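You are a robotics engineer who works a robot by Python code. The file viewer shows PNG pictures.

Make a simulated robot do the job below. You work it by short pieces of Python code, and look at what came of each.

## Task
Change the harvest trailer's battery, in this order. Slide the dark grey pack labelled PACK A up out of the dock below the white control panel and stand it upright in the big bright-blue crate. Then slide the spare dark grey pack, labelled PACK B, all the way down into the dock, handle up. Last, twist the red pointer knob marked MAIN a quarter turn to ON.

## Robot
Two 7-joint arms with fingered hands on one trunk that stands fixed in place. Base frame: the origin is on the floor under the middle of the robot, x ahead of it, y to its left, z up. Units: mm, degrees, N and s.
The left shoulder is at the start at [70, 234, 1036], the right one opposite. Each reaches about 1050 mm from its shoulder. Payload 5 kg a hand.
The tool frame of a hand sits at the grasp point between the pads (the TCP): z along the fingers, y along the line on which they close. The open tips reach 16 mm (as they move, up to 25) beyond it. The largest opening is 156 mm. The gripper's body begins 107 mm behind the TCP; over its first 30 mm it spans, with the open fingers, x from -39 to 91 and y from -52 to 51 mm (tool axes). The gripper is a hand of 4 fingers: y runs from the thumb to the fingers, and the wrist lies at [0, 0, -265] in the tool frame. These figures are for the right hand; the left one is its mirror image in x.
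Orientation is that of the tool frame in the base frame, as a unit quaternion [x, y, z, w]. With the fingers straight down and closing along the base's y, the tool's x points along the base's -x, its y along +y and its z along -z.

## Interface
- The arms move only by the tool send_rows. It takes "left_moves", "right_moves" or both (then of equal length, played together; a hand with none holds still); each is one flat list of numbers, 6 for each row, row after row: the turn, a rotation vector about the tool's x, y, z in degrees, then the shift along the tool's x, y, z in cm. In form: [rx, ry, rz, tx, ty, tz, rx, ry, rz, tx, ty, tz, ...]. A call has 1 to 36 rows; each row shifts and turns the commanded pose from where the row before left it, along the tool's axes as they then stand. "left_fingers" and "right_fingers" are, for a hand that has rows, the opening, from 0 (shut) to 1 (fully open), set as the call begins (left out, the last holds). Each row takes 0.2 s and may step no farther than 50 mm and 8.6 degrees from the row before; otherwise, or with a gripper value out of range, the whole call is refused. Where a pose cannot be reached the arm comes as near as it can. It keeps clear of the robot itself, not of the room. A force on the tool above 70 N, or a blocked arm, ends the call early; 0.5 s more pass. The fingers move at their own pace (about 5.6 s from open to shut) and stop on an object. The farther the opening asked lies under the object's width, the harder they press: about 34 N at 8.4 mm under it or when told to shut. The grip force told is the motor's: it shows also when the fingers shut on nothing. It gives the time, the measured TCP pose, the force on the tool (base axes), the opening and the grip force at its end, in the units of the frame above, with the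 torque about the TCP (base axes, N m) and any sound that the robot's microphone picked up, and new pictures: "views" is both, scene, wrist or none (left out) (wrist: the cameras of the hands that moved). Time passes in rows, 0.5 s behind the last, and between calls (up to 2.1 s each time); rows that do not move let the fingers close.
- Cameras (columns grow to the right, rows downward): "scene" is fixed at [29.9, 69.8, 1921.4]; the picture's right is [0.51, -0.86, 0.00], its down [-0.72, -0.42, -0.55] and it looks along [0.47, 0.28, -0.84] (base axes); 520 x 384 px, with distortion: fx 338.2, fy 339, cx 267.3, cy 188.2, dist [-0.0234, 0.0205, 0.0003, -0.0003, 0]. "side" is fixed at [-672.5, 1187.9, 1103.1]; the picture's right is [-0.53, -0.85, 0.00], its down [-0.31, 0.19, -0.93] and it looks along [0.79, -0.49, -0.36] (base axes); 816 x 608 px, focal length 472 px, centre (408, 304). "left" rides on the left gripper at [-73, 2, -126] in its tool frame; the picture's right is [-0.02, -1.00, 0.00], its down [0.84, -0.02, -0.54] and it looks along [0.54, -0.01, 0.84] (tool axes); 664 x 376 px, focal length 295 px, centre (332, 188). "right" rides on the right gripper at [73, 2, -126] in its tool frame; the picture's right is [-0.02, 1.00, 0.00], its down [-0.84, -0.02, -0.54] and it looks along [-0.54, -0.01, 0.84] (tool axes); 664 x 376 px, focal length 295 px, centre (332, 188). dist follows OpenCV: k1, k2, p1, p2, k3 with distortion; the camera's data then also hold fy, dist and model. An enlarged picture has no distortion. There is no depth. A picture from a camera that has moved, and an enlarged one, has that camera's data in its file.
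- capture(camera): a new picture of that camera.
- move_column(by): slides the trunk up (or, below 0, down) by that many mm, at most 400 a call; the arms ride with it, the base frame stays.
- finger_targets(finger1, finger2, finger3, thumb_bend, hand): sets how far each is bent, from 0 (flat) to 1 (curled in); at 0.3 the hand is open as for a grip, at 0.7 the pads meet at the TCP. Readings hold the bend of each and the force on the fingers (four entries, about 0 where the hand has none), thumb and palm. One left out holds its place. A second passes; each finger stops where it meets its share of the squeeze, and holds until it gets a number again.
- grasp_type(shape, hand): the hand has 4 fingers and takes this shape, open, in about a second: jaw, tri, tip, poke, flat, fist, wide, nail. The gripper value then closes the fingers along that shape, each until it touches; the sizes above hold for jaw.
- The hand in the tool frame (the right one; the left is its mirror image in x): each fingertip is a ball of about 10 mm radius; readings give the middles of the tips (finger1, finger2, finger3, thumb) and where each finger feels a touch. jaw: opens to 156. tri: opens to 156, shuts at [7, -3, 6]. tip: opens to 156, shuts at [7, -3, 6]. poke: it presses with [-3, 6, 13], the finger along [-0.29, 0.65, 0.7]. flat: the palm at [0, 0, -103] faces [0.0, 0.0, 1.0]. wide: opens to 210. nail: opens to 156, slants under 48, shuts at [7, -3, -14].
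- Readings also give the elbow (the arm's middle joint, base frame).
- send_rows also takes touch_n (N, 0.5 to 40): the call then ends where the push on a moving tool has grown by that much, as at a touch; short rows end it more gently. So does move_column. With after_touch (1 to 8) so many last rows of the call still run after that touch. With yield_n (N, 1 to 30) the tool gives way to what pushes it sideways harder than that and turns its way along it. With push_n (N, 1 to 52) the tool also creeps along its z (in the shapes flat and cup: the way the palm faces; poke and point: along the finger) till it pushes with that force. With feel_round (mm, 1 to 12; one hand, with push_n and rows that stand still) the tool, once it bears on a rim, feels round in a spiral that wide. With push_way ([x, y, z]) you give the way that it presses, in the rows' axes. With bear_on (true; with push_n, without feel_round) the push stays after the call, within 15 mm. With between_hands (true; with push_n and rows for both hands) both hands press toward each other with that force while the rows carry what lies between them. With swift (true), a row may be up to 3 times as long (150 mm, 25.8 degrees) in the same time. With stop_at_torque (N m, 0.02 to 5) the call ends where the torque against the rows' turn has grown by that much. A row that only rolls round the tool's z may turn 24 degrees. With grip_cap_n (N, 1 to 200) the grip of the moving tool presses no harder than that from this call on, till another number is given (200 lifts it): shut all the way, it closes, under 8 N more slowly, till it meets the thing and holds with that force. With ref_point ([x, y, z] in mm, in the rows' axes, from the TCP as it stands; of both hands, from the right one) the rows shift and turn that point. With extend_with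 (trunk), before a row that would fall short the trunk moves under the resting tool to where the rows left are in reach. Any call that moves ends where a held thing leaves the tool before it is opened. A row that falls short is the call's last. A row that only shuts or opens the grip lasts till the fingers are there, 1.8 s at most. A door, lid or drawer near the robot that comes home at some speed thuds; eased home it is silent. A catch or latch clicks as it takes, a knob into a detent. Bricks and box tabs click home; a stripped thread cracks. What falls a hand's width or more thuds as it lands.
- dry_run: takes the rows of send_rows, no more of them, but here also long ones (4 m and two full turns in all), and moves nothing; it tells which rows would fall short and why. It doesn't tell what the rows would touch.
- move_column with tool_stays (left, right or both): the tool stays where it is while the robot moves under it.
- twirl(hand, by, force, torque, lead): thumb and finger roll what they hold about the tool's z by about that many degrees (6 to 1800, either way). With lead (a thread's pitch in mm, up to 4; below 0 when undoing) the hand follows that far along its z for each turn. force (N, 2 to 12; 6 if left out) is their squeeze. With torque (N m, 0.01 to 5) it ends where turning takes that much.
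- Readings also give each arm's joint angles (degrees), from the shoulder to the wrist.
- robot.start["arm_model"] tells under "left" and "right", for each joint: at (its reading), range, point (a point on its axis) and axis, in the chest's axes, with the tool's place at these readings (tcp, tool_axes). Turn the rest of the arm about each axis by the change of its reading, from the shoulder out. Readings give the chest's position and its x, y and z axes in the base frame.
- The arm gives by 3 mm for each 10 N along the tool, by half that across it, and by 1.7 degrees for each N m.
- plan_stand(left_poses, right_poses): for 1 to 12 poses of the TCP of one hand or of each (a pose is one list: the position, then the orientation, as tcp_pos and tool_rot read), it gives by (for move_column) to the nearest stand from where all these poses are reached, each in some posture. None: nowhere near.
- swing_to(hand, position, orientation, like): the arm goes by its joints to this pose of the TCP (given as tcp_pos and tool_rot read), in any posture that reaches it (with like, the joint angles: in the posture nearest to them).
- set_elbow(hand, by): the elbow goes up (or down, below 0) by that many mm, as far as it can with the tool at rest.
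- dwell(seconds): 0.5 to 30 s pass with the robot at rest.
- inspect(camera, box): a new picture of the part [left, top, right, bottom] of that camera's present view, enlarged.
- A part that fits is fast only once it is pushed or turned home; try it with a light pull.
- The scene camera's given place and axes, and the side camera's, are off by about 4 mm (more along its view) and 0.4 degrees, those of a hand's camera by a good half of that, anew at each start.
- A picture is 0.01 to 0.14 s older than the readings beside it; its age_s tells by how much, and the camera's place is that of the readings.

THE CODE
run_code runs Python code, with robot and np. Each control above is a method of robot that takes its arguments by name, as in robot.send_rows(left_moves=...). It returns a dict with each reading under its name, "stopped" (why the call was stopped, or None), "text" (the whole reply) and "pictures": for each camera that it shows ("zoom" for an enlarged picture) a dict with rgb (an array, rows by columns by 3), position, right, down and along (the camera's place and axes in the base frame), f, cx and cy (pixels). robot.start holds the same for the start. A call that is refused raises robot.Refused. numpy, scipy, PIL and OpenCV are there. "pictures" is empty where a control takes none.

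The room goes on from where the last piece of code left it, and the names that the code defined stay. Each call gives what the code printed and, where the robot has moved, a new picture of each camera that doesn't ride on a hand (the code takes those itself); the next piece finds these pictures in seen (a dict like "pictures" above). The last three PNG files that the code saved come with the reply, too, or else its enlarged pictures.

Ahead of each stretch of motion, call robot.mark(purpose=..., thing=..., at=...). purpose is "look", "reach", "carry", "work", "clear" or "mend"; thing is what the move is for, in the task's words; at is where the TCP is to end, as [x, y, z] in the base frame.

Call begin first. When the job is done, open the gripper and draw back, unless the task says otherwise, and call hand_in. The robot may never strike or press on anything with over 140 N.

Request:
begin()

```text
The code runs in /workdir/runs/start0.
t: 0.0
left_tcp_pos: [494.6, 551.8, 1203.6]
left_tool_rot: [0.0, 1.0, 0.0, 0.001]
left_contact_force: [0.5, -0.1, -0.6]
left_ft_torque: [-0.01, 0.0, 0.02]
left_grip_width: 156.0
left_grip_force: 0.0
left_shape: jaw
left_bend: [0.3, 0.3, 0.3, 0.3]
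left_finger forces: [0.0, 0.0, 0.1, 0.0, 0.1, 0.0]
left_fingertips: [[-21.8, 88.8, 6.3], [21.4, 88.2, 6.6], [21.5, -87.7, 7.1], [-21.4, -87.9, 5.0]]
left_joint angles: [-4.6, 131.7, 13.9, 59.5, -55.0, 115.0, -105.5]
left_elbow: [122.7, 492.6, 1272.5]
right_tcp_pos: [534.9, 10.9, 1188.0]
right_tool_rot: [0.0, 1.0, 0.0, 0.001]
right_contact_force: [0.3, -0.1, 0.7]
right_ft_torque: [0.04, -0.02, 0.0]
right_grip_width: 155.7
right_grip_force: 0.0
right_shape: jaw
right_bend: [0.3, 0.3, 0.3, 0.3]
right_finger forces: [0.0, 0.0, 0.1, 0.1, 0.0, 0.1]
right_fingertips: [[22.6, 87.1, 6.3], [-22.3, 87.6, 6.2], [-21.1, -87.3, 5.9], [21.8, -87.3, 5.9]]
right_joint angles: [129.0, 19.3, -80.6, 80.5, 125.9, -115.2, -17.3]
right_elbow: [332.2, -316.2, 1256.2]
trunk travel left (down, up): [-422.0, 518.0]
chest position: [0.6, -0.4, 1035.1]
chest axes: [[1.0, 0.0002, -0.0001], [-0.0002, 1.0, -0.0002], [0.0001, 0.0002, 1.0]]
at 0 s; pictures: scene, side
```

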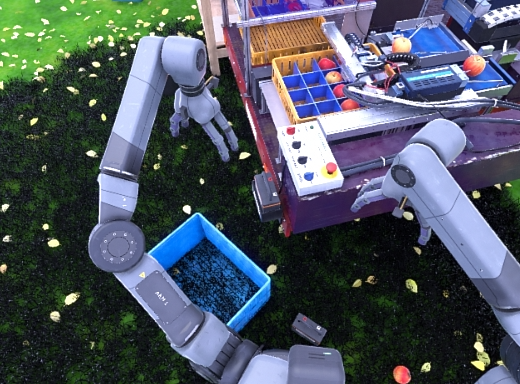

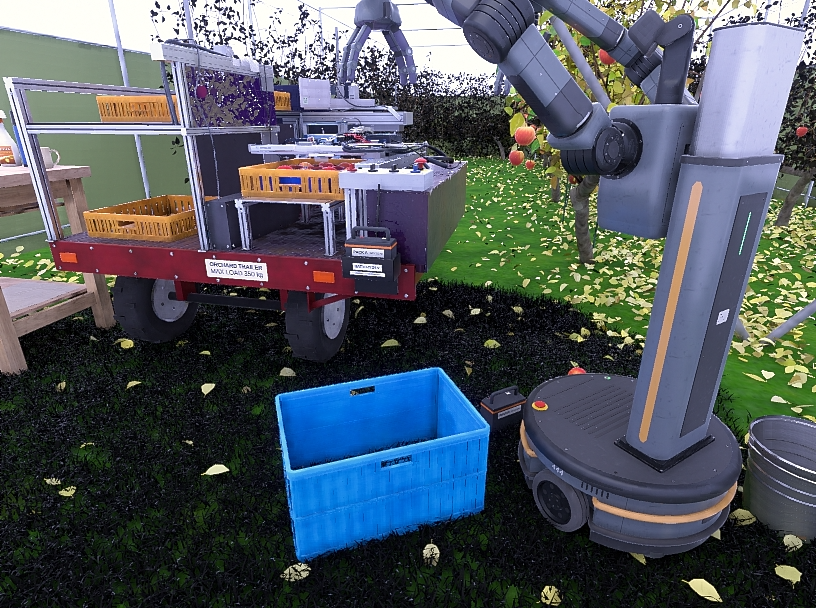

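```python
import json
print(robot.start.keys())
print(json.dumps(robot.start['arm_model'],default=str))
from PIL import Image
def sv(p,name):
    Image.fromarray(p['rgb']).save(name)
Z={}
def insp(cam,box,name):
    r=robot.inspect(camera=cam,box=box)
    p=r['pictures']['zoom']; Z[name]=p; sv(p,name+'.png')
    print(name,p['rgb'].shape,{k:v for k,v in p.items() if k!='rgb'})
    return p
insp('side',[320,140,460,310],'s_dock')
insp('scene',[235,110,365,240],'c_dock')
insp('side',[465,370,545,440],'s_b')
```

```text
dict_keys(['stopped', 'text', 't', 'left_tcp_pos', 'left_tool_rot', 'left_contact_force', 'left_ft_torque', 'left_grip_width', 'left_grip_force', 'left_shape', 'left_bend', 'left_finger forces', 'left_fingertips', 'left_joint angles', 'left_elbow', 'right_tcp_pos', 'right_tool_rot', 'right_contact_force', 'right_ft_torque', 'right_grip_width', 'right_grip_force', 'right_shape', 'right_bend', 'right_finger forces', 'right_fingertips', 'right_joint angles', 'right_elbow', 'trunk travel left (down, up)', 'chest position', 'chest axes', 'pictures', 'arm_model'])
{"left": {"at": [-4.63, 131.68, 13.86, 59.47, -54.98, 115.0, -105.5], "range": [[-66.0, 170.0], [-23.0, 147.0], [-147.0, 147.0], [2.0, 144.0], [-164.0, 164.0], [-115.0, 115.0], [-172.0, 172.0]], "point": [[69.9, 156.8, 0.1], [69.9, 233.4, 0.1], [75.5, 312.1, 70.0], [120.9, 490.6, 236.4], [224.2, 547.1, 310.6], [493.2, 551.3, 432.1], [493.3, 551.4, 377.1]], "axis": [[0.0, -1.0, -0.0002], [0.9967, 0.0, -0.0806], [-0.0536, -0.7468, -0.6629], [0.1802, 0.6457, -0.742], [-0.8732, -0.2422, -0.4229], [-0.2674, 0.9636, 0.0002], [-0.0002, -0.0003, 1.0]], "slides": [false, false, false, false, false, false, false], "tcp": [493.3, 551.4, 167.5], "tool_axes": [[-1.0, -0.0002, -0.0002], [-0.0002, 1.0, 0.0003], [0.0002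, 0.0003, -1.0]]}, "right": {"at": [129.04, 19.31, -80.62, 80.51, 125.87, -115.17, -17.32], "range": [[-66.0, 170.0], [-23.0, 147.0], [-147.0, 147.0], [2.0, 144.0], [-164.0, 164.0], [-115.0, 115.0], [-172.0, 172.0]], "point": [[69.9, -157.2, 0.1], [69.9, -233.8, 0.0], [147.1, -268.7, 62.7], [332.4, -319.4, 219.9], [391.7, -218.4, 294.9], [533.9, 9.6, 417.3], [534.0, 9.6, 362.3]], "axis": [[0.0, -1.0, -0.0002], [0.63, 0.0002, -0.7766], [0.7329, -0.3307, 0.5945], [-0.6634, -0.154, 0.7322], [0.2694, 0.8638, 0.4258], [0.9544, -0.2985, 0.0016], [0.0017, 0.0, -1.0]], "slides": [false, false, false, false, false, false, false], "tcp": [534.3, 9.6, 152.7], "tool_axes": [[-1.0, 0.0008, -0.0017], [0.0008, 1.0, 0.0], [0.0017, 0.0, -1.0]]}}
s_dock (608, 816, 3) {'position': array([-672.5, 1187.9, 1103.1]), 'right': array([-0.5274, -0.8496,  0.    ]), 'down': array([-0.3073,  0.1908, -0.9323]), 'along': array([ 0.7921, -0.4917, -0.3617]), 'f': 1686.8, 'cx': 472.4, 'cy': 586.5, 'age_s': 0.098}
c_dock (385, 520, 3) {'position': array([  29.9,   69.8, 1921.4]), 'right': array([ 0.5077, -0.8615,  0.    ]), 'down': array([-0.7207, -0.4247, -0.548 ]), 'along': array([ 0.4721,  0.2782, -0.8365]), 'f': 1001.7, 'cx': 162.6, 'cy': 231.7, 'age_s': 0.095}
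s_b (608, 816, 3) {'position': array([-672.5, 1187.9, 1103.1]), 'right': array([-0.5274, -0.8496,  0.    ]), 'down': array([-0.3073,  0.1908, -0.9323]), 'along': array([ 0.7921, -0.4917, -0.3617]), 'f': 4096.6, 'cx': -434.5, 'cy': -573.3, 'age_s': 0.098}
at 0 s; pictures: s_dock.png, c_dock.png, s_b.png
```

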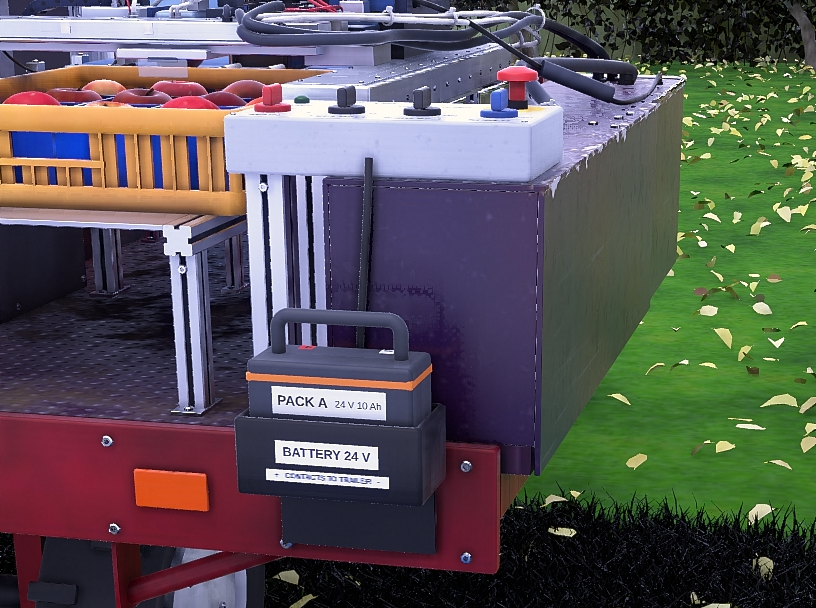

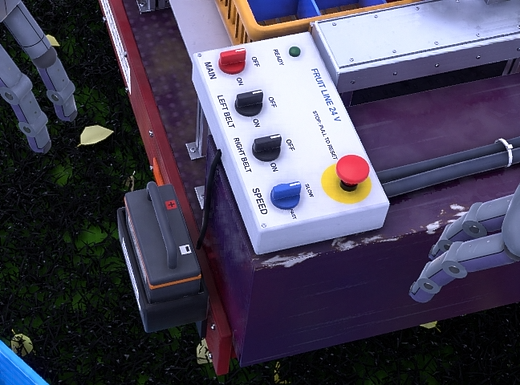

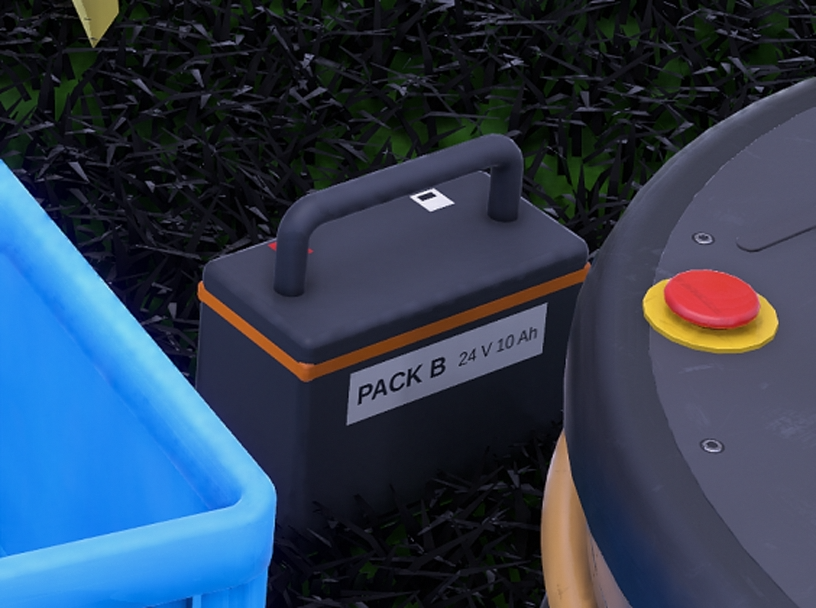

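```python
insp('side',[335,218,415,298],'s_A')
insp('scene',[243,165,301,223],'c_A')
insp('scene',[280,300,340,355],'c_B')
```

```text
s_A (608, 816, 3) {'position': array([-672.5, 1187.9, 1103.1]), 'right': array([-0.5274, -0.8496,  0.    ]), 'down': array([-0.3073,  0.1908, -0.9323]), 'along': array([ 0.7921, -0.4917, -0.3617]), 'f': 3584.5, 'cx': 658.8, 'cy': 653.6, 'age_s': 0.098}
c_A (385, 520, 3) {'position': array([  29.9,   69.8, 1921.4]), 'right': array([ 0.5077, -0.8615,  0.    ]), 'down': array([-0.7207, -0.4247, -0.548 ]), 'along': array([ 0.4721,  0.2782, -0.8365]), 'f': 2251.0, 'cx': 228.8, 'cy': 154.1, 'age_s': 0.095}
c_B (385, 520, 3) {'position': array([  29.9,   69.8, 1921.4]), 'right': array([ 0.5077, -0.8615,  0.    ]), 'down': array([-0.7207, -0.4247, -0.548 ]), 'along': array([ 0.4721,  0.2782, -0.8365]), 'f': 2349.5, 'cx': -38.1, 'cy': -776.2, 'age_s': 0.095}
at 0 s; pictures: s_A.png, c_A.png, c_B.png
```

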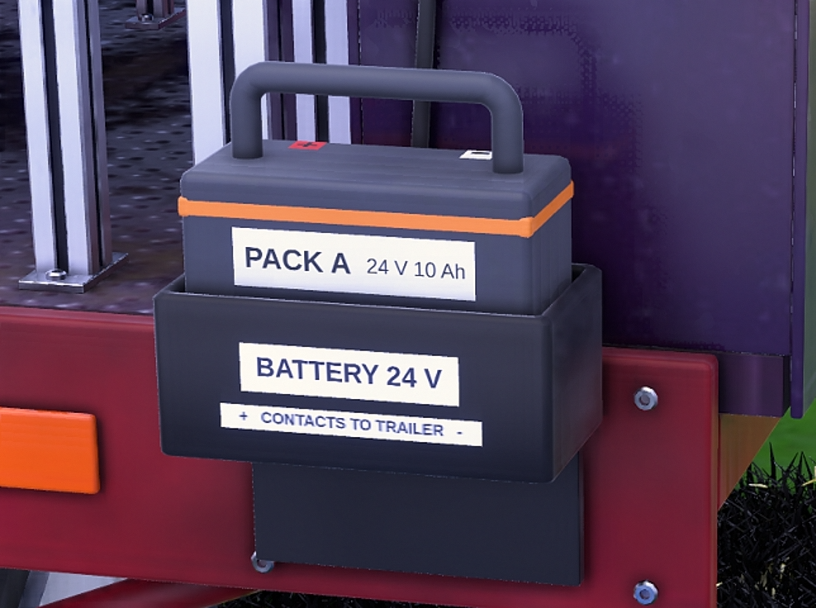

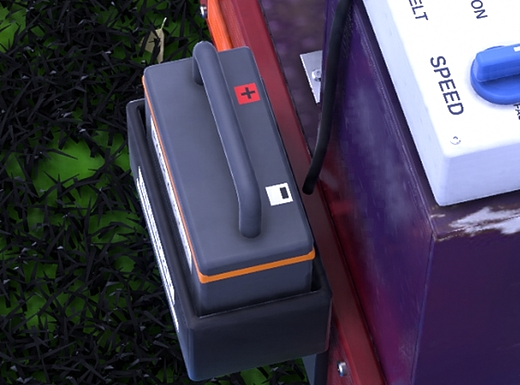

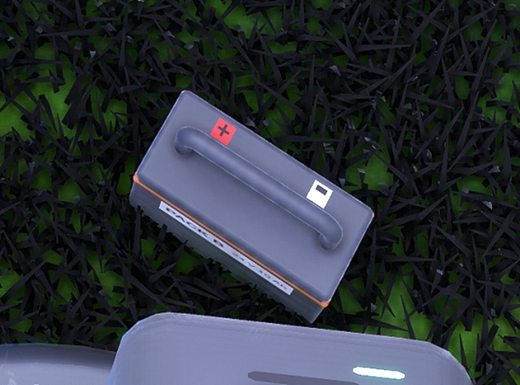

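```python
insp('scene',[272,112,322,152],'c_K')
insp('side',[330,150,380,188],'s_K')
insp('scene',[130,200,290,340],'c_C')
```

```text
c_K (385, 520, 3) {'position': array([  29.9,   69.8, 1921.4]), 'right': array([ 0.5077, -0.8615,  0.    ]), 'down': array([-0.7207, -0.4247, -0.548 ]), 'along': array([ 0.4721,  0.2782, -0.8365]), 'f': 3251.9, 'cx': -25.9, 'cy': 732.5, 'age_s': 0.095}
s_K (608, 816, 3) {'position': array([-672.5, 1187.9, 1103.1]), 'right': array([-0.5274, -0.8496,  0.    ]), 'down': array([-0.3073,  0.1908, -0.9323]), 'along': array([ 0.7921, -0.4917, -0.3617]), 'f': 7546.4, 'cx': 1256.0, 'cy': 2464.0, 'age_s': 0.098}
c_C (385, 520, 3) {'position': array([  29.9,   69.8, 1921.4]), 'right': array([ 0.5077, -0.8615,  0.    ]), 'down': array([-0.7207, -0.4247, -0.548 ]), 'along': array([ 0.4721,  0.2782, -0.8365]), 'f': 927.7, 'cx': 417.8, 'cy': -32.4, 'age_s': 0.095}
at 0 s; pictures: c_K.png, s_K.png, c_C.png
```

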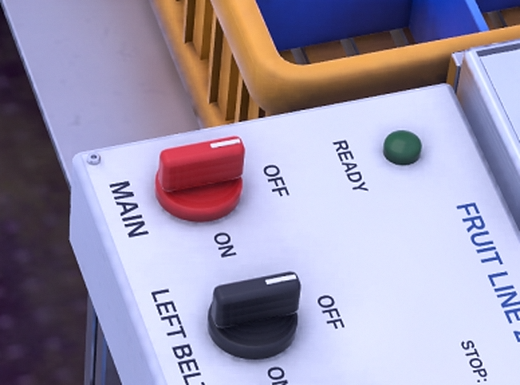

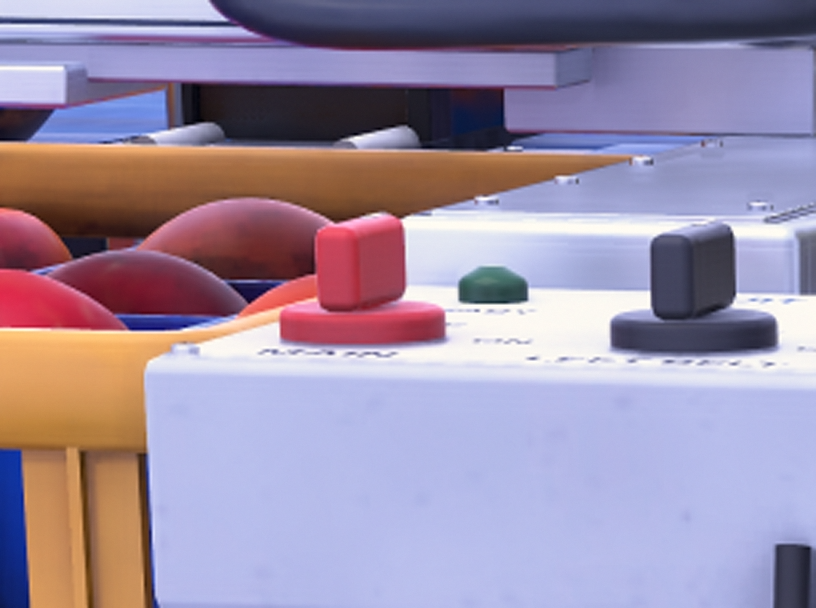

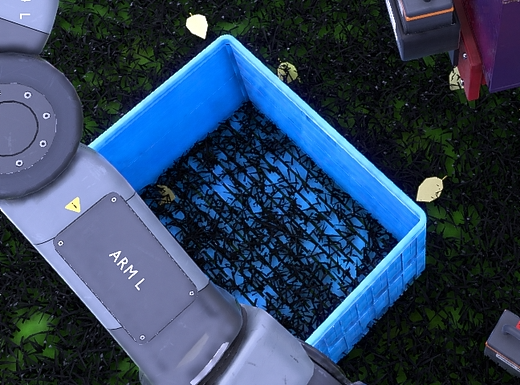

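```python
def ray(p,uv):
    d=np.array(p['along'])+np.array(p['right'])*(uv[0]-p['cx'])/p['f']+np.array(p['down'])*(uv[1]-p['cy'])/p['f']
    return np.array(p['position'],float),d/np.linalg.norm(d)
def tri(*obs):
    A=np.zeros((3,3));b=np.zeros(3);rs=[]
    for n,uv in obs:
        o,d=ray(Z[n] if isinstance(n,str) else n,uv);M=np.eye(3)-np.outer(d,d);A+=M;b+=M@o;rs.append((o,M))
    x=np.linalg.solve(A,b)
    return x.round(1),[round(float(np.linalg.norm(M@(x-o))),1) for o,M in rs]
def onz(n,uv,z):
    o,d=ray(Z[n] if isinstance(n,str) else n,uv);return (o+d*(z-o[2])/d[2]).round(1)
def proj(n,X):
    p=Z[n] if isinstance(n,str) else n
    v=np.array(X,float)-p['position'];z=v@p['along']
    return np.array([p['cx']+p['f']*(v@p['right'])/z,p['cy']+p['f']*(v@p['down'])/z]).round(1)
print('A+',tri(('s_A',(307,145)),('c_A',(247,93))))
print('A-',tri(('s_A',(476,154)),('c_A',(278,193))))
print('Af1',tri(('s_A',(247,154)),('c_A',(203,78))))
print('Af2',tri(('s_A',(508,169)),('c_A',(249,231))))
print('A orange corner near',tri(('s_A',(526,228)),('c_A',(202,279))))
print('A orange corner far',tri(('s_A',(573,188)),('c_A',(314,255))))
print('dock corner near',tri(('s_A',(547,320)),('c_A',(192,322))))
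print('dock corner far',tri(('s_A',(600,268)),('c_A',(331,292))))
print('dock corner 3',tri(('s_A',(155,294)),('c_A',(127,103))))
print('B-',tri(('s_b',(432,200)),('c_B',(319,192))))
print('B+',tri(('s_b',(289,246)),('c_B',(223,130))))
print('Bf1',tri(('s_b',(290,289)),('c_B',(184,144))))
print('Bf2',tri(('s_b',(503,215)),('c_B',(329,241))))
print('B orange',tri(('s_b',(306,373)),('c_B',(134,179))))
print('B orange2',tri(('s_b',(590,270)),('c_B',(326,305))))
print('knob top',tri(('s_K',(360,221)),('c_K',(202,150))))
print('knob2 top',tri(('s_K',(693,229)),('c_K',(257,286))))
print('ready',tri(('s_K',(493,272)),('c_K',(402,144))))
print('screw',tri(('s_K',(184,346)),('c_K',(93,158))))
S0=robot.start['pictures']['side']
print('crate far-left',tri((S0,(277,396)),('c_C',(226,36))))
print('crate far-right',tri((S0,(440,368)),('c_C',(425,214))))
for uv in [(277,396),(440,368),(489,428),(287,475)]:
    print(onz(S0,uv,315))
print(onz(S0,(298,563),0),onz(S0,(483,513),0))
```

```text
A+ (array([752.2, 484. , 731.3]), [5.3, 5.3])
A- (array([696. , 428.6, 731.8]), [5.2, 5.2])
Af1 (array([748.3, 515. , 731.5]), [5.9, 5.9])
Af2 (array([663.1, 430.6, 731.8]), [5.6, 5.6])
A orange corner near (array([626.8, 442.8, 715.2]), [5.3, 5.3])
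A orange corner far (array([676.3, 390.8, 715.9]), [4.7, 4.7])
dock corner near (array([613.7, 442.1, 678.3]), [3.7, 3.7])
dock corner far (array([677.6, 377.3, 677.5]), [3.7, 3.7])
dock corner 3 (array([736.6, 568. , 678.1]), [5.6, 5.6])
B- (array([460.9,  25.3, 120.7]), [4.2, 4.2])
B+ (array([464.2, 105. , 121.5]), [5.0, 5.0])
Bf1 (array([441.3, 124.8, 119.3]), [4.5, 4.5])
Bf2 (array([435.7,   5.2, 119.5]), [5.0, 5.0])
B orange (array([404.9, 145.8, 105. ]), [5.2, 5.2])
B orange2 (array([399. , -12.2, 105.5]), [4.5, 4.5])
knob top (array([862.3, 456.9, 962.2]), [5.7, 5.7])
knob2 top (array([809.7, 404.1, 962.3]), [5.3, 5.3])
ready (array([922.6, 395.5, 944.2]), [6.0, 6.0])
screw (array([855.6, 502.5, 939.1]), [5.6, 5.6])
crate far-left (array([615. , 862. , 300.8]), [7.1, 7.1])
crate far-right (array([498.4, 330.9, 303.6]), [0.5, 0.5])
[601.4 871.1 315. ]
[481.  342.9 315. ]
[133.6 425.  315. ]
[246.5 957.5 315. ]
[269.8 949.6   0. ] [141.9 415.9   0. ]
at 0 s; pictures: none, as the robot has not moved
```

```python
def cap(cam,name):
    r=robot.capture(camera=cam);p=r['pictures'][cam];Z[name]=p;sv(p,name+'.png')
    print(name,{k:v for k,v in p.items() if k!='rgb'});return p
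cap('left','L0');cap('right','R0')
```

```text
L0 {'position': array([ 567.3,  553.8, 1329.8]), 'right': array([ 2.510e-02, -9.997e-01,  3.000e-04]), 'down': array([-0.8378, -0.0208,  0.5457]), 'along': array([-0.5454, -0.014 , -0.838 ]), 'f': 295.2, 'cx': 332.0, 'cy': 188.0, 'age_s': 0.115}
R0 {'position': array([ 461.7,   12.2, 1314.7]), 'right': array([2.320e-02, 9.997e-01, 6.000e-04]), 'down': array([ 0.8381, -0.0198,  0.5451]), 'along': array([ 0.545 , -0.0122, -0.8384]), 'f': 295.2, 'cx': 332.0, 'cy': 188.0, 'age_s': 0.096}
at 0 s; pictures: L0.png, R0.png
```

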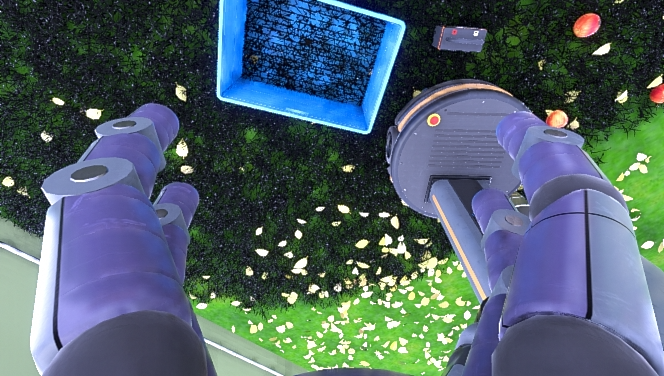

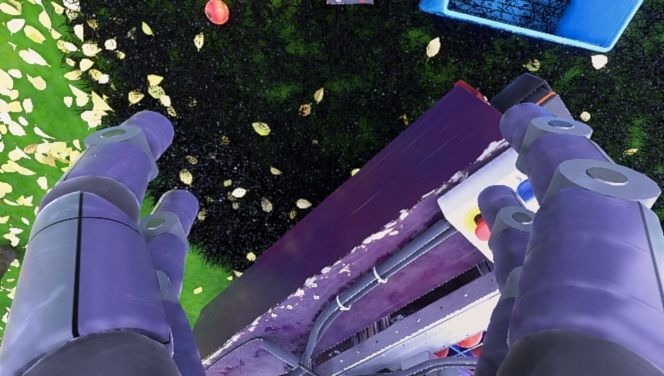

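```python
insp('left',[405,8,515,70],'L0_B')
insp('right',[440,60,580,140],'R0_D')
insp('left',[200,0,460,145],'L0_C')
```

```text
L0_B (376, 664, 3) {'position': array([ 567.3,  553.8, 1329.8]), 'right': array([ 2.510e-02, -9.997e-01,  3.000e-04]), 'down': array([-0.8378, -0.0208,  0.5457]), 'along': array([-0.5454, -0.014 , -0.838 ]), 'f': 1781.8, 'cx': -440.7, 'cy': 1087.4, 'age_s': 0.115}
R0_D (376, 664, 3) {'position': array([ 461.7,   12.2, 1314.7]), 'right': array([2.320e-02, 9.997e-01, 6.000e-04]), 'down': array([ 0.8381, -0.0198,  0.5451]), 'along': array([ 0.545 , -0.0122, -0.8384]), 'f': 1387.4, 'cx': -504.6, 'cy': 601.6, 'age_s': 0.096}
L0_C (376, 664, 3) {'position': array([ 567.3,  553.8, 1329.8]), 'right': array([ 2.510e-02, -9.997e-01,  3.000e-04]), 'down': array([-0.8378, -0.0208,  0.5457]), 'along': array([-0.5454, -0.014 , -0.838 ]), 'f': 753.8, 'cx': 337.1, 'cy': 480.1, 'age_s': 0.115}
at 0 s; pictures: L0_B.png, R0_D.png, L0_C.png
```

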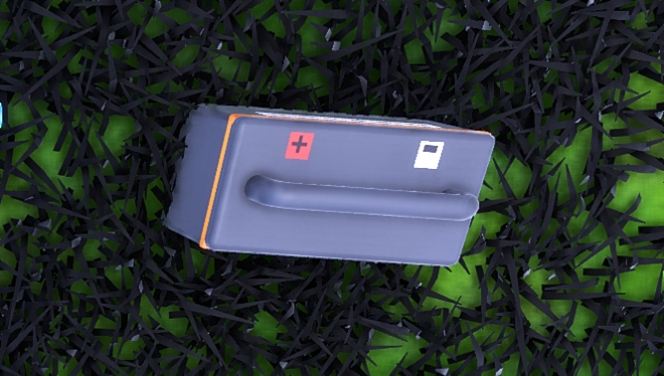

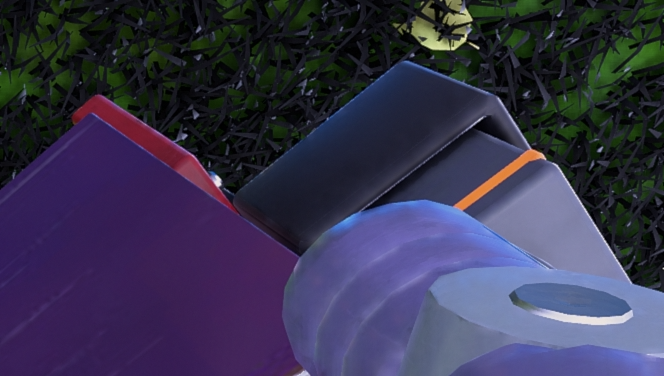

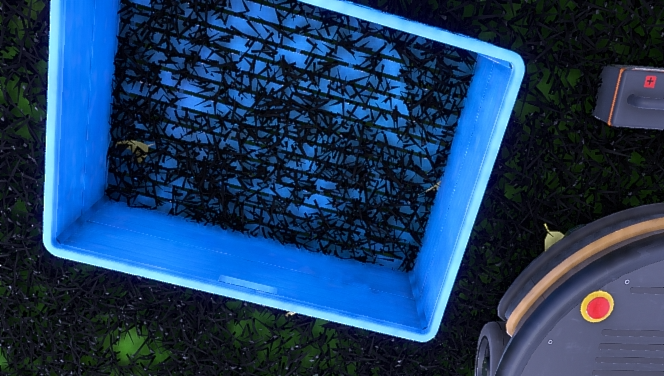

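```python
from scipy.spatial.transform import Rotation as Rot, Slerp
from scipy.optimize import least_squares
Z['S0']=S0
OBS={
'A+':[('s_A',(307,145)),('c_A',(247,93))],
'A-':[('s_A',(476,154)),('c_A',(278,193))],
'Af1':[('s_A',(247,154)),('c_A',(203,78))],
'Af2':[('s_A',(508,169)),('c_A',(249,231))],
'Aor':[('s_A',(526,228)),('c_A',(202,279)),('R0_D',(537,153))],
'Dc':[('s_A',(547,320)),('c_A',(192,322)),('R0_D',(496,98))],
'Dc2':[('s_A',(600,268)),('c_A',(331,292))],
'Dc3':[('s_A',(155,294)),('c_A',(127,103))],
'B-':[('s_b',(432,200)),('c_B',(319,192)),('L0_B',(428.5,154.5))],
'B+':[('s_b',(289,246)),('c_B',(223,130)),('L0_B',(299.5,145.5))],
'Bf1':[('s_b',(290,289)),('c_B',(184,144)),('L0_B',(256,188))],
'Bf2':[('s_b',(503,215)),('c_B',(329,241))],
'Bor':[('s_b',(306,373)),('c_B',(134,179)),('L0_B',(204,246))],
'K':[('s_K',(360,221)),('c_K',(202,150))],
'K2':[('s_K',(693,229)),('c_K',(257,286))],
'rdy':[('s_K',(493,272)),('c_K',(402,144))],
'scr':[('s_K',(184,346)),('c_K',(93,158))],
'C1':[('S0',(277,396)),('c_C',(226,36))],
'C2':[('S0',(440,368)),('c_C',(425,214)),('L0_C',(521,58))],
'C3':[('S0',(489,428)),('L0_C',(430,340))],
'C4':[('S0',(287,475)),('L0_C',(46,250))],
}
def camid(n): return {'s':0,'S':0,'c':1,'L':2,'R':3}[n[0]]
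def adj(p,c):
    B=np.array([p['right'],p['down'],p['along']]).T
    B2=B@Rot.from_rotvec(np.radians(c[3:])).as_matrix()
    q=dict(p);q['position']=np.array(p['position'])+B@c[:3];q['right'],q['down'],q['along']=B2.T;return q
def projf(p,X):
    v=np.array(X,float)-p['position'];z=v@p['along']
    return np.stack([p['cx']+p['f']*(v@p['right'])/z,p['cy']+p['f']*(v@p['down'])/z],-1)
def bundle(OBS):
    names=list(OBS);X0=np.array([tri(*OBS[k])[0] for k in names])
    sig=np.array([[3,3,5,.3,.3,.3]]*2+[[1.5,1.5,2.5,.17,.17,.17]]*2)
    def res(v):
        C=v[:24].reshape(4,6);X=v[24:].reshape(-1,3);r=list((C/sig).ravel())
        for k,x in zip(names,X):
            for n,uv in OBS[k]:
                p=adj(Z[n],C[camid(n)]);dist=np.linalg.norm(x-p['position'])
                smm=3 if k[0]=='C' else (1.5 if k[0]=='D' or 'or' in k or 'f' in k else 0.5)
                s=np.hypot(0.8,smm*p['f']/dist)
                r+=list((projf(p,x)-uv)/s)
        return np.array(r)
    s=least_squares(res,np.r_[np.zeros(24),X0.ravel()])
    print('cost',s.cost);C=s.x[:24].reshape(4,6);print(C.round(2))
    P=dict(zip(names,s.x[24:].reshape(-1,3)))
    for k in P: print(k,P[k].round(1))
    return C,P
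CC,P=bundle(OBS)
def ZA(n): return adj(Z[n],CC[camid(n)])
def onplane(p,uv,X,nn):
    o,d=ray(p,uv);nn=np.array(nn,float);return (o+d*((np.array(X)-o)@nn)/(d@nn)).round(1)
nA=np.array([-.7071,.7071,0]);cA=(P['Af1']+P['Af2'])/2
print('handle top/bottom A',onplane(ZA('s_A'),(380,66),cA,nA),onplane(ZA('s_A'),(380,97),cA,nA))
print('dock bottom',onplane(ZA('s_A'),(551,482),P['Dc'],nA))
def Q(yaw): return (Rot.from_euler('z',yaw,degrees=True)*Rot.from_quat([0,1,0,0]))
def pose(p,yaw): return list(map(float,p))+list(map(float,Q(yaw).as_quat()))
for ps in [[pose([706,473,767],45),pose([706,473,870],45)],[pose([375,640,160],77)],[pose([438,65,155],87)],[pose([862,457,960],45),pose([862,457,960],-45),pose([862,457,960],135)]]:
    print(robot.plan_stand(left_poses=ps)['text'])
```

```text
cost 10.911573268638426
[[ 0.59 -0.19  5.2  -0.05 -0.08 -0.05]
 [-0.93 -1.89 -3.23  0.32 -0.12 -0.16]
 [-0.74 -0.06 -1.08  0.05 -0.18 -0.  ]
 [-0.71 -0.88  0.62  0.11 -0.12 -0.12]]
A+ [756.  488.8 732. ]
A- [699.9 433.3 732.2]
Af1 [751.9 519.9 732.3]
Af2 [666.8 435.2 732.2]
Aor [630.8 447.6 715.7]
Dc [617.  447.1 679.1]
Dc2 [681.6 382.  677.8]
Dc3 [739.9 572.9 679.1]
B- [466.2  30.2 121.1]
B+ [469.3 109.9 122.2]
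Bf1 [445.9 129.9 120.4]
Bf2 [441.2  10.  119.8]
Bor [410.5 150.  105.4]
K [866.8 461.5 962.7]
K2 [814.3 408.5 962.5]
rdy [927.8 400.1 944.5]
scr [859.8 507.2 939.7]
C1 [616.9 866.6 303.9]
C2 [504.7 336.5 303.7]
C3 [146.7 413.4 303.7]
C4 [262.5 949.3 299.3]
handle top/bottom A [707.7 475.9 774.9] [707.9 476.1 761.2]
dock bottom [615.5 445.6 605.5]
by: 0.0
by: -300.0
by: -200.0
by: None
at 0 s; pictures: scene, side
```

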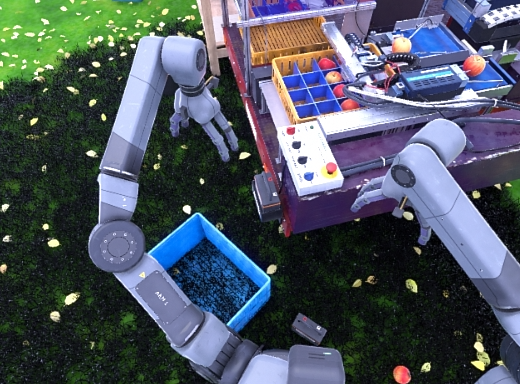

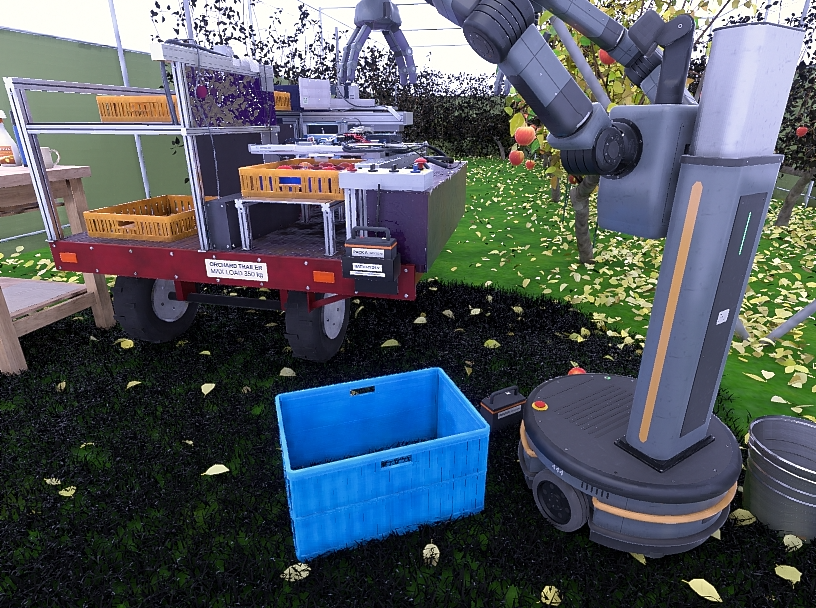

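```python
from scipy.interpolate import PchipInterpolator, CubicSpline
ST={'p':np.array(robot.start['left_tcp_pos'],float),'R':Rot.from_quat(robot.start['left_tool_rot']),'r':robot.start}
def ease(t): return t*t*(3-2*t)
def bez(pts,s):
    pts=[np.array(p,float) for p in pts]
    while len(pts)>1: pts=[(1-s)*a+s*b for a,b in zip(pts[:-1],pts[1:])]
    return pts[0]
def path(ctrl,R1,n,rs=(0,1),p0=None,R0=None,ez=ease):
    p0=ST['p'] if p0 is None else p0;R0=ST['R'] if R0 is None else R0
    ss=np.linspace(0,1,400);C=np.array([bez([p0]+list(ctrl),s) for s in ss])
    L=np.r_[0,np.cumsum(np.linalg.norm(np.diff(C,axis=0),axis=1))]+ss*1e-6;L/=L[-1]
    dv=(R1*R0.inv()).as_rotvec();out=[]
    for i in range(1,n+1):
        e=ez(i/n);p=np.array([np.interp(e,L,C[:,k]) for k in range(3)])
        f=np.clip((e-rs[0])/(rs[1]-rs[0]),0,1)
        if rs!=(0,1): f=ease(f)
        out.append((p,Rot.from_rotvec(dv*f)*R0))
    return out
def torows(ps):
    p,R=ST['p'],ST['R'];rows=[]
    for q,S in ps:
        rows+=list(np.degrees((R.inv()*S).as_rotvec()))+list(R.inv().apply(q-p)/10);p,R=q,S
    a=np.array(rows).reshape(-1,6)
    print('rows',len(a),'max step mm %.1f deg %.1f'%(np.linalg.norm(a[:,3:],axis=1).max()*10,np.linalg.norm(a[:,:3],axis=1).max()))
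    return [float(x) for x in rows]
def show(r):
    ST['r']=r
    for l in r['text'].split('\n'):
        if not l.startswith('right_') and not l.startswith('chest axes'): print(l)
    print('right tcp',r.get('right_tcp_pos'),'cmd',ST['p'].round(1),'rot err',np.degrees((Rot.from_quat(r['left_tool_rot'])*ST['R'].inv()).as_rotvec()).round(2))
def go(ps,**kw):
    r=robot.send_rows(left_moves=torows(ps),**kw)
    ST['p'],ST['R']=np.array(ps[-1][0],float),ps[-1][1]
    if r['stopped']: ST['p']=np.array(r['left_tcp_pos'],float)
    show(r);return r
def dry(ps): print(robot.dry_run(left_moves=torows(ps))['text'])
A=np.array([709.3,477.4,768.]);uA=np.array([.7071,.7071,0])
ps=path([A+nA*50+[0,0,330],A+[0,0,200],A+[0,0,70]],Q(45),21,rs=(0,.7))
dry(ps)
for p,R in ps: print(p.round(0),round((p-A)@nA))
```

```text
rows 21 max step mm 32.4 deg 6.6
every row is in reach
left fingertips at the last pose, as now bent (base frame): [[661.0, 555.0, 831.0], [630.0, 524.0, 831.0], [754.0, 400.0, 831.0], [785.0, 431.0, 831.0]]
[ 497.  551. 1202.] 202
[ 504.  550. 1198.] 196
[ 516.  547. 1191.] 186
[ 530.  544. 1181.] 173
[ 548.  539. 1169.] 158
[ 567.  534. 1153.] 141
[ 588.  528. 1136.] 122
[ 609.  522. 1115.] 103
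[ 629.  516. 1092.] 84
[ 647.  509. 1067.] 66
[ 664.  502. 1040.] 50
[ 678.  496. 1012.] 35
[689. 491. 983.] 24
[697. 486. 954.] 15
[702. 483. 928.] 9
[706. 480. 903.] 4
[708. 479. 881.] 2
[709. 478. 863.] 1
[709. 477. 850.] 0
[709. 477. 841.] 0
[709. 477. 838.] 0
at 0 s; pictures: scene, side
```

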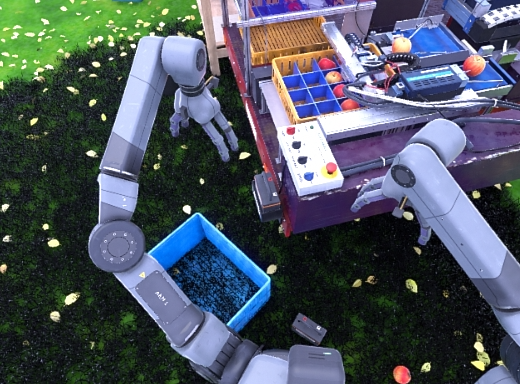

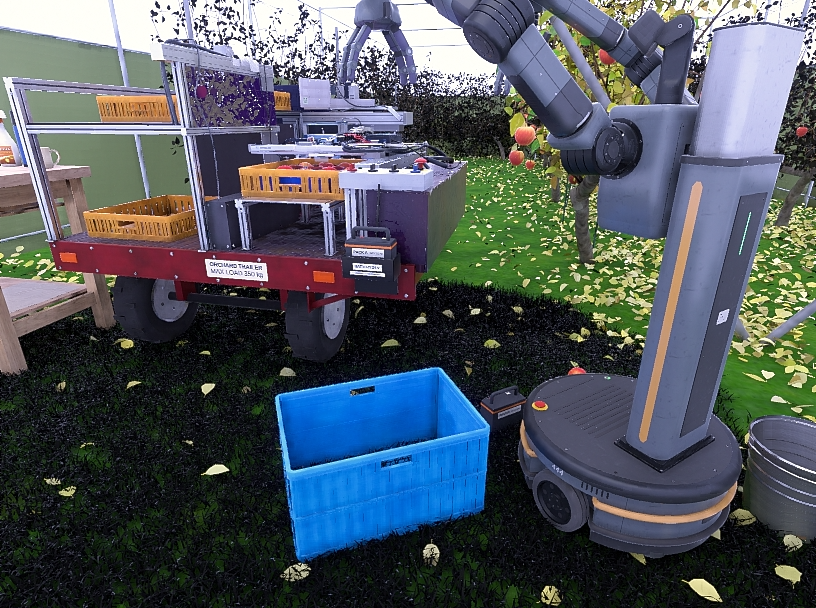

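```python
robot.mark(purpose='reach',thing='PACK A',at=[709,477,767])
ps=path([A+nA*70+[0,0,320],A+nA*8+[0,0,190],A+[0,0,70]],Q(45),21,rs=(0,.7))
r=go(ps,left_fingers=0.3)
cap('left','L1')
insp('side',[310,110,450,300],'s_1')
insp('scene',[230,120,330,230],'c_1')
```

```text
rows 21 max step mm 31.9 deg 6.6
t: 4.6
left_tcp_pos: [707.3, 477.1, 837.3]
left_tool_rot: [-0.382, 0.924, 0.0, -0.003]
left_contact_force: [-0.1, 0.0, 0.8]
left_ft_torque: [-0.01, 0.01, -0.02]
left_grip_width: 46.1
left_grip_force: 0.0
left_shape: jaw
left_bend: [0.58, 0.58, 0.58, 0.58]
left_finger forces: [0.0, 0.1, 0.1, 0.0, 0.0, 0.0]
left_fingertips: [[-21.5, 32.6, 6.4], [22.0, 33.2, 5.9], [22.5, -32.9, 5.9], [-22.2, -32.8, 6.2]]
left_joint angles: [-49.5, 137.1, 19.5, 59.6, -43.8, 75.8, -53.1]
left_elbow: [289.1, 469.9, 1185.4]
left joints allow a turn about the tool's z of: [120.0, -230.0]
trunk travel left (down, up): [-422.0, 518.0]
chest position: [0.7, -0.5, 1035.5]
right tcp [535.1, 10.7, 1187.7] cmd [709.3 477.4 838. ] rot err [-0.13  0.32 -0.08]
L1 {'position': array([759.3, 529.4, 962. ]), 'right': array([ 0.7229, -0.691 , -0.0036]), 'down': array([-0.5763, -0.6058,  0.5485]), 'along': array([-0.3811, -0.3944, -0.8362]), 'f': 295.2, 'cx': 332.0, 'cy': 188.0, 'age_s': 0.117}
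s_1 (608, 816, 3) {'position': array([-672.5, 1187.9, 1103.1]), 'right': array([-0.5274, -0.8496,  0.    ]), 'down': array([-0.3073,  0.1908, -0.9323]), 'along': array([ 0.7921, -0.4917, -0.3617]), 'f': 1509.3, 'cx': 497.6, 'cy': 620.8, 'age_s': 0.1}
c_1 (385, 520, 3) {'position': array([  29.9,   69.8, 1921.4]), 'right': array([ 0.5077, -0.8615,  0.    ]), 'down': array([-0.7207, -0.4247, -0.548 ]), 'along': array([ 0.4721,  0.2782, -0.8365]), 'f': 1185.5, 'cx': 215.2, 'cy': 238.8, 'age_s': 0.097}
at 5 s; pictures: scene, side, L1.png, s_1.png, c_1.png
```

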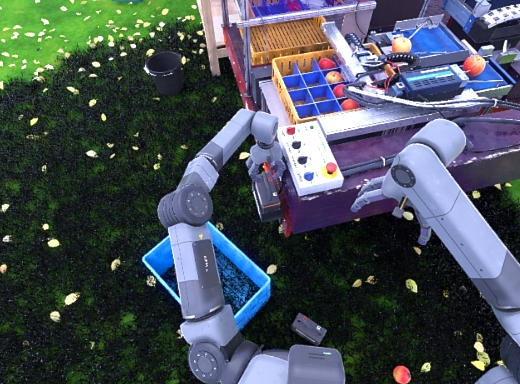

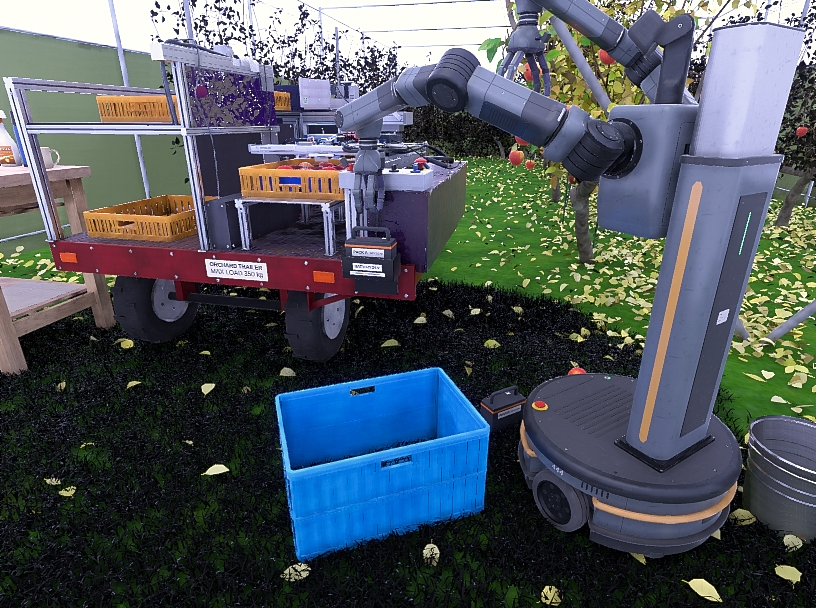

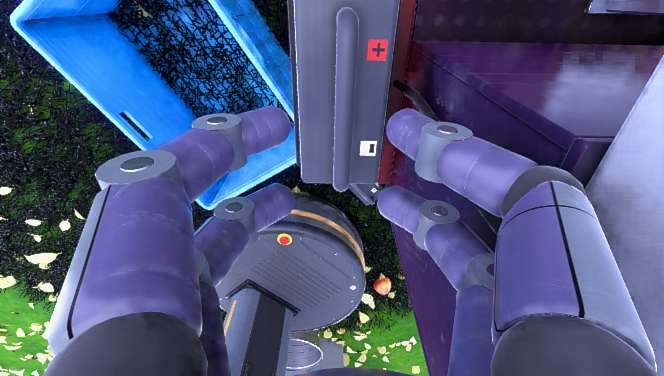

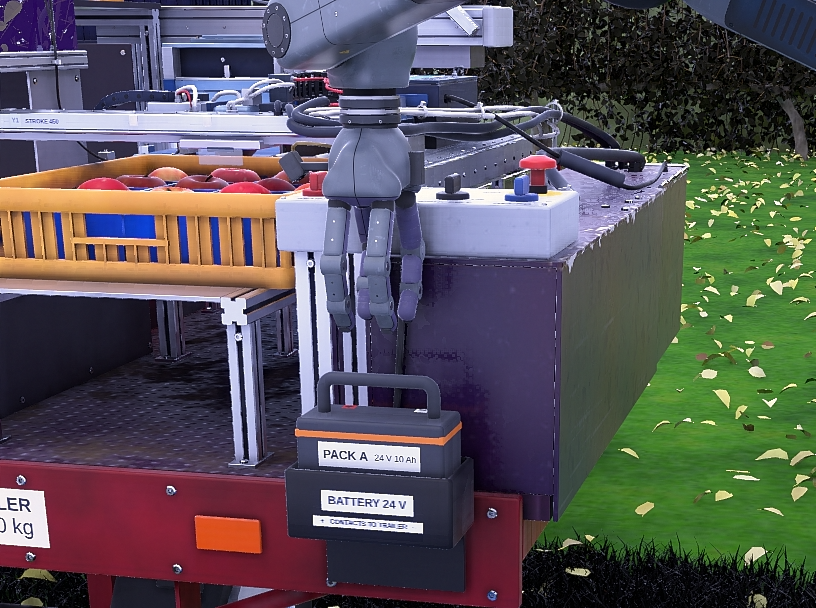

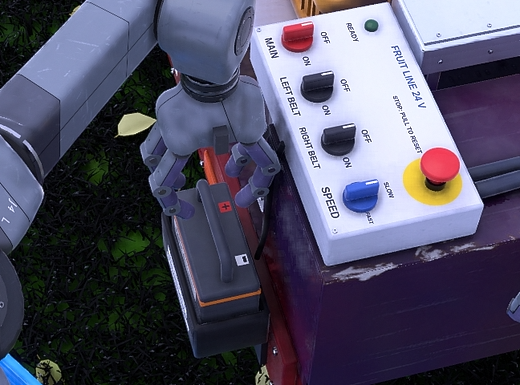

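```python
import cv2
def stickers(p,dbg=None):
    im=p['rgb'].astype(int);out={}
    red=((im[...,0]>150)&(im[...,0]-im[...,1]>70)&(im[...,0]-im[...,2]>55)&(im[...,2]-im[...,1]>-10)).astype(np.uint8)
    wh=(im.min(2)>215).astype(np.uint8)
    for k,m in (('+',red),('-',wh)):
        cs,_=cv2.findContours(m,cv2.RETR_EXTERNAL,cv2.CHAIN_APPROX_NONE);L=[]
        for c in cs:
            h=cv2.convexHull(c);M=cv2.moments(h)
            if M['m00']>120: L.append((round(M['m10']/M['m00']+.5,1),round(M['m01']/M['m00']+.5,1),M['m00'],cv2.boundingRect(h)[2:]))
        out[k]=L
    return out
p=insp('left',[160,0,530,210],'L1z');print(stickers(p))
r=robot.capture(camera='left');print(r['text'])
```

```text
L1z (376, 664, 3) {'position': array([759.3, 529.4, 962. ]), 'right': array([ 0.7229, -0.691 , -0.0036]), 'down': array([-0.5763, -0.6058,  0.5485]), 'along': array([-0.3811, -0.3944, -0.8362]), 'f': 528.5, 'cx': 308.7, 'cy': 336.6, 'age_s': 0.117}
{'+': [(390.2, 89.4, 1217.5, (37, 37))], '-': [(373.5, 265.8, 691.5, (31, 26))]}
taken
at 5 s; pictures: L1z.png
```

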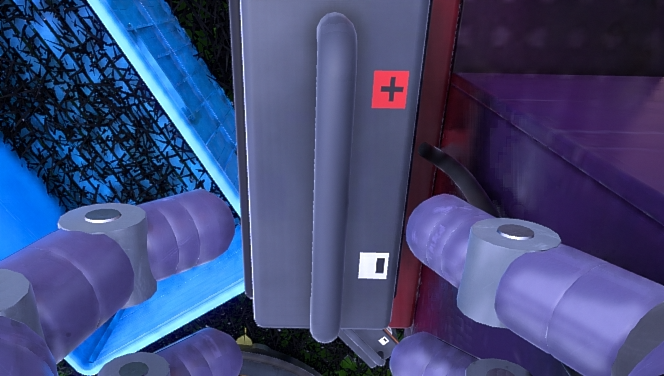

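```python
OBS['A+'].append(('L1z',(390.2,89.4)));OBS['A-'].append(('L1z',(373.5,265.8)));OBS['B-'].append(('L1z',(383.5,341)))
print(onz('L1z',(390.2,89.4),732.3),onz('L1z',(373.5,265.8),732.3))
CC,P=bundle(OBS)
p=ZA('L1z')
for uv in [(336,60),(332,150),(328,250),(326,320)]:
    x=onz(p,uv,768);print(x,(x-A)@uA,(x-A)@nA)
m=(P['A+']+P['A-'])/2;d=P['A+']-P['A-'];print(m,(m-A)@uA,(m-A)@nA,np.degrees(np.arctan2(d[1],d[0])),np.linalg.norm(d))
r=ST['r'];Rm=Rot.from_quat(r['left_tool_rot'])
for t in r['left_fingertips']: print(projf(p,np.array(r['left_tcp_pos'])+Rm.apply(t)))
```

```text
[759.3 483.7 732.3] [705.  429.  732.3]
cost 13.687270025933268
[[ 0.26 -0.45  4.11 -0.12 -0.07  0.11]
 [ 0.13 -1.33 -2.96  0.35 -0.03 -0.  ]
 [-2.04 -0.54 -2.79  0.12 -0.16 -0.01]
 [-1.27 -0.58  2.03  0.04 -0.24 -0.12]]
A+ [759.1 486.5 729.9]
A- [703.4 430.9 729.7]
Af1 [755.4 517.7 730.2]
Af2 [669.7 433.1 729.9]
Aor [633.2 445.8 713.8]
Dc [619.4 445.3 677.1]
Dc2 [684.5 379.8 675.2]
Dc3 [743.6 570.9 676.9]
B- [468.5  28.2 115.2]
B+ [471.7 108.2 116.7]
Bf1 [448.1 128.4 115. ]
Bf2 [443.3   8.  114. ]
Bor [412.6 148.7 100. ]
K [869.9 458.6 961.3]
K2 [817.1 405.7 961. ]
rdy [931.  397.  942.9]
scr [863.  504.4 938.3]
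C1 [622.  866.3 300.1]
C2 [507.1 335.7 299.6]
C3 [147.5 413.6 300.4]
C4 [264.1 950.8 297.7]
[751.8 513.1 768. ] 55.29522000000003 -4.808279999999968
[731.4 492.8 768. ] 26.51625000000004 -4.737569999999991
[704.  465.2 768. ] -12.37424999999996 -4.878990000000024
[681.2 441.7 768. ] -45.11297999999992 -5.373960000000056
[731.23707484 458.67959681 729.83958854] 2.274508523656293 -28.748902714320128 44.93001501522802 78.76572720837504
[193.80468362 231.17451601]
[204.91939261 364.56851915]
[417.14585445 370.18970283]
[438.99511208 234.54458369]
at 5 s; pictures: none, as the robot has not moved
```

```python
GA=A+nA*(-4.5)+uA*3.3;GA[2]=765
robot.mark(purpose='reach',thing='PACK A',at=GA.tolist())
r=go(path([GA+[0,0,35],GA],Q(45),7),left_fingers=0.22)
r=go([(GA,Q(45))]*4,left_fingers=0.0)
p=insp('left',[160,0,530,210],'L2z');print(stickers(p))
insp('side',[335,198,415,298],'s_2')
```

```text
rows 7 max step mm 15.6 deg 0.0
t: 6.5
left_tcp_pos: [712.5, 476.4, 763.6]
left_tool_rot: [-0.382, 0.924, 0.0, -0.003]
left_contact_force: [0.1, 0.2, 0.2]
left_ft_torque: [-0.01, -0.01, -0.02]
left_grip_width: 34.1
left_grip_force: 0.1
left_shape: jaw
left_bend: [0.61, 0.61, 0.61, 0.61]
left_finger forces: [0.0, 0.0, 0.0, 0.0, 0.0, 0.0]
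left_fingertips: [[-21.6, 26.6, 6.0], [22.2, 27.2, 6.1], [21.7, -26.5, 5.1], [-22.1, -25.4, 5.5]]
left_joint angles: [-56.4, 137.3, 19.7, 59.3, -42.8, 69.4, -53.3]
left_elbow: [306.1, 461.0, 1156.8]
left joints allow a turn about the tool's z of: [120.0, -230.0]
trunk travel left (down, up): [-422.0, 518.0]
chest position: [0.7, -0.4, 1035.5]
right tcp [535.2, 10.7, 1187.7] cmd [714.8 476.6 765. ] rot err [-0.13  0.32 -0.08]
rows 4 max step mm 0.0 deg 0.0
t: 8.6
left_tcp_pos: [712.7, 475.9, 760.8]
left_tool_rot: [-0.379, 0.925, 0.0, -0.004]
left_contact_force: [1.4, -2.8, -0.6]
left_mean force: [0.93, -1.12, 0.02]
left_ft_torque: [0.0, 0.02, -0.05]
left_grip_width: 8.5
left_grip_force: 33.9
left_shape: jaw
left_bend: [0.7, 0.7, 0.7, 0.68]
left_finger forces: [25.4, 26.4, 26.5, 0.0, 28.5, 0.1]
left_fingertips: [[-22.0, 10.5, 5.6], [22.2, 11.0, 5.2], [22.5, -11.9, 5.0], [-21.7, -11.1, 5.2]]
left_touch: [[-21.7, 5.7, 1.7], [21.8, 5.7, 1.7], [22.0, -5.7, 2.2], [-21.7, -6.0, 0.9]]
left_joint angles: [-56.6, 137.3, 19.7, 59.4, -42.8, 69.2, -53.4]
left_elbow: [308.5, 464.0, 1155.5]
left joints allow a turn about the tool's z of: [120.0, -230.0]
trunk travel left (down, up): [-422.0, 518.0]
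chest position: [1.6, -0.3, 1036.3]
right tcp [537.2, 9.9, 1187.6] cmd [714.8 476.6 765. ] rot err [-0.18  0.42 -0.44]
L2z (376, 664, 3) {'position': array([764.9, 528.5, 886.3]), 'right': array([ 0.7205, -0.6934, -0.0056]), 'down': array([-0.5769, -0.6038,  0.5502]), 'along': array([-0.3848, -0.3932, -0.835 ]), 'f': 528.5, 'cx': 308.7, 'cy': 336.6, 'age_s': 0.095}
{'+': [(402.9, 139.3, 2340.5, (53, 51))], '-': []}
s_2 (608, 816, 3) {'position': array([-672.5, 1187.9, 1103.1]), 'right': array([-0.5274, -0.8496,  0.    ]), 'down': array([-0.3073,  0.1908, -0.9323]), 'along': array([ 0.7921, -0.4917, -0.3617]), 'f': 2867.6, 'cx': 608.6, 'cy': 644.5, 'age_s': 0.111}
at 9 s; pictures: scene, side, L2z.png, s_2.png
```

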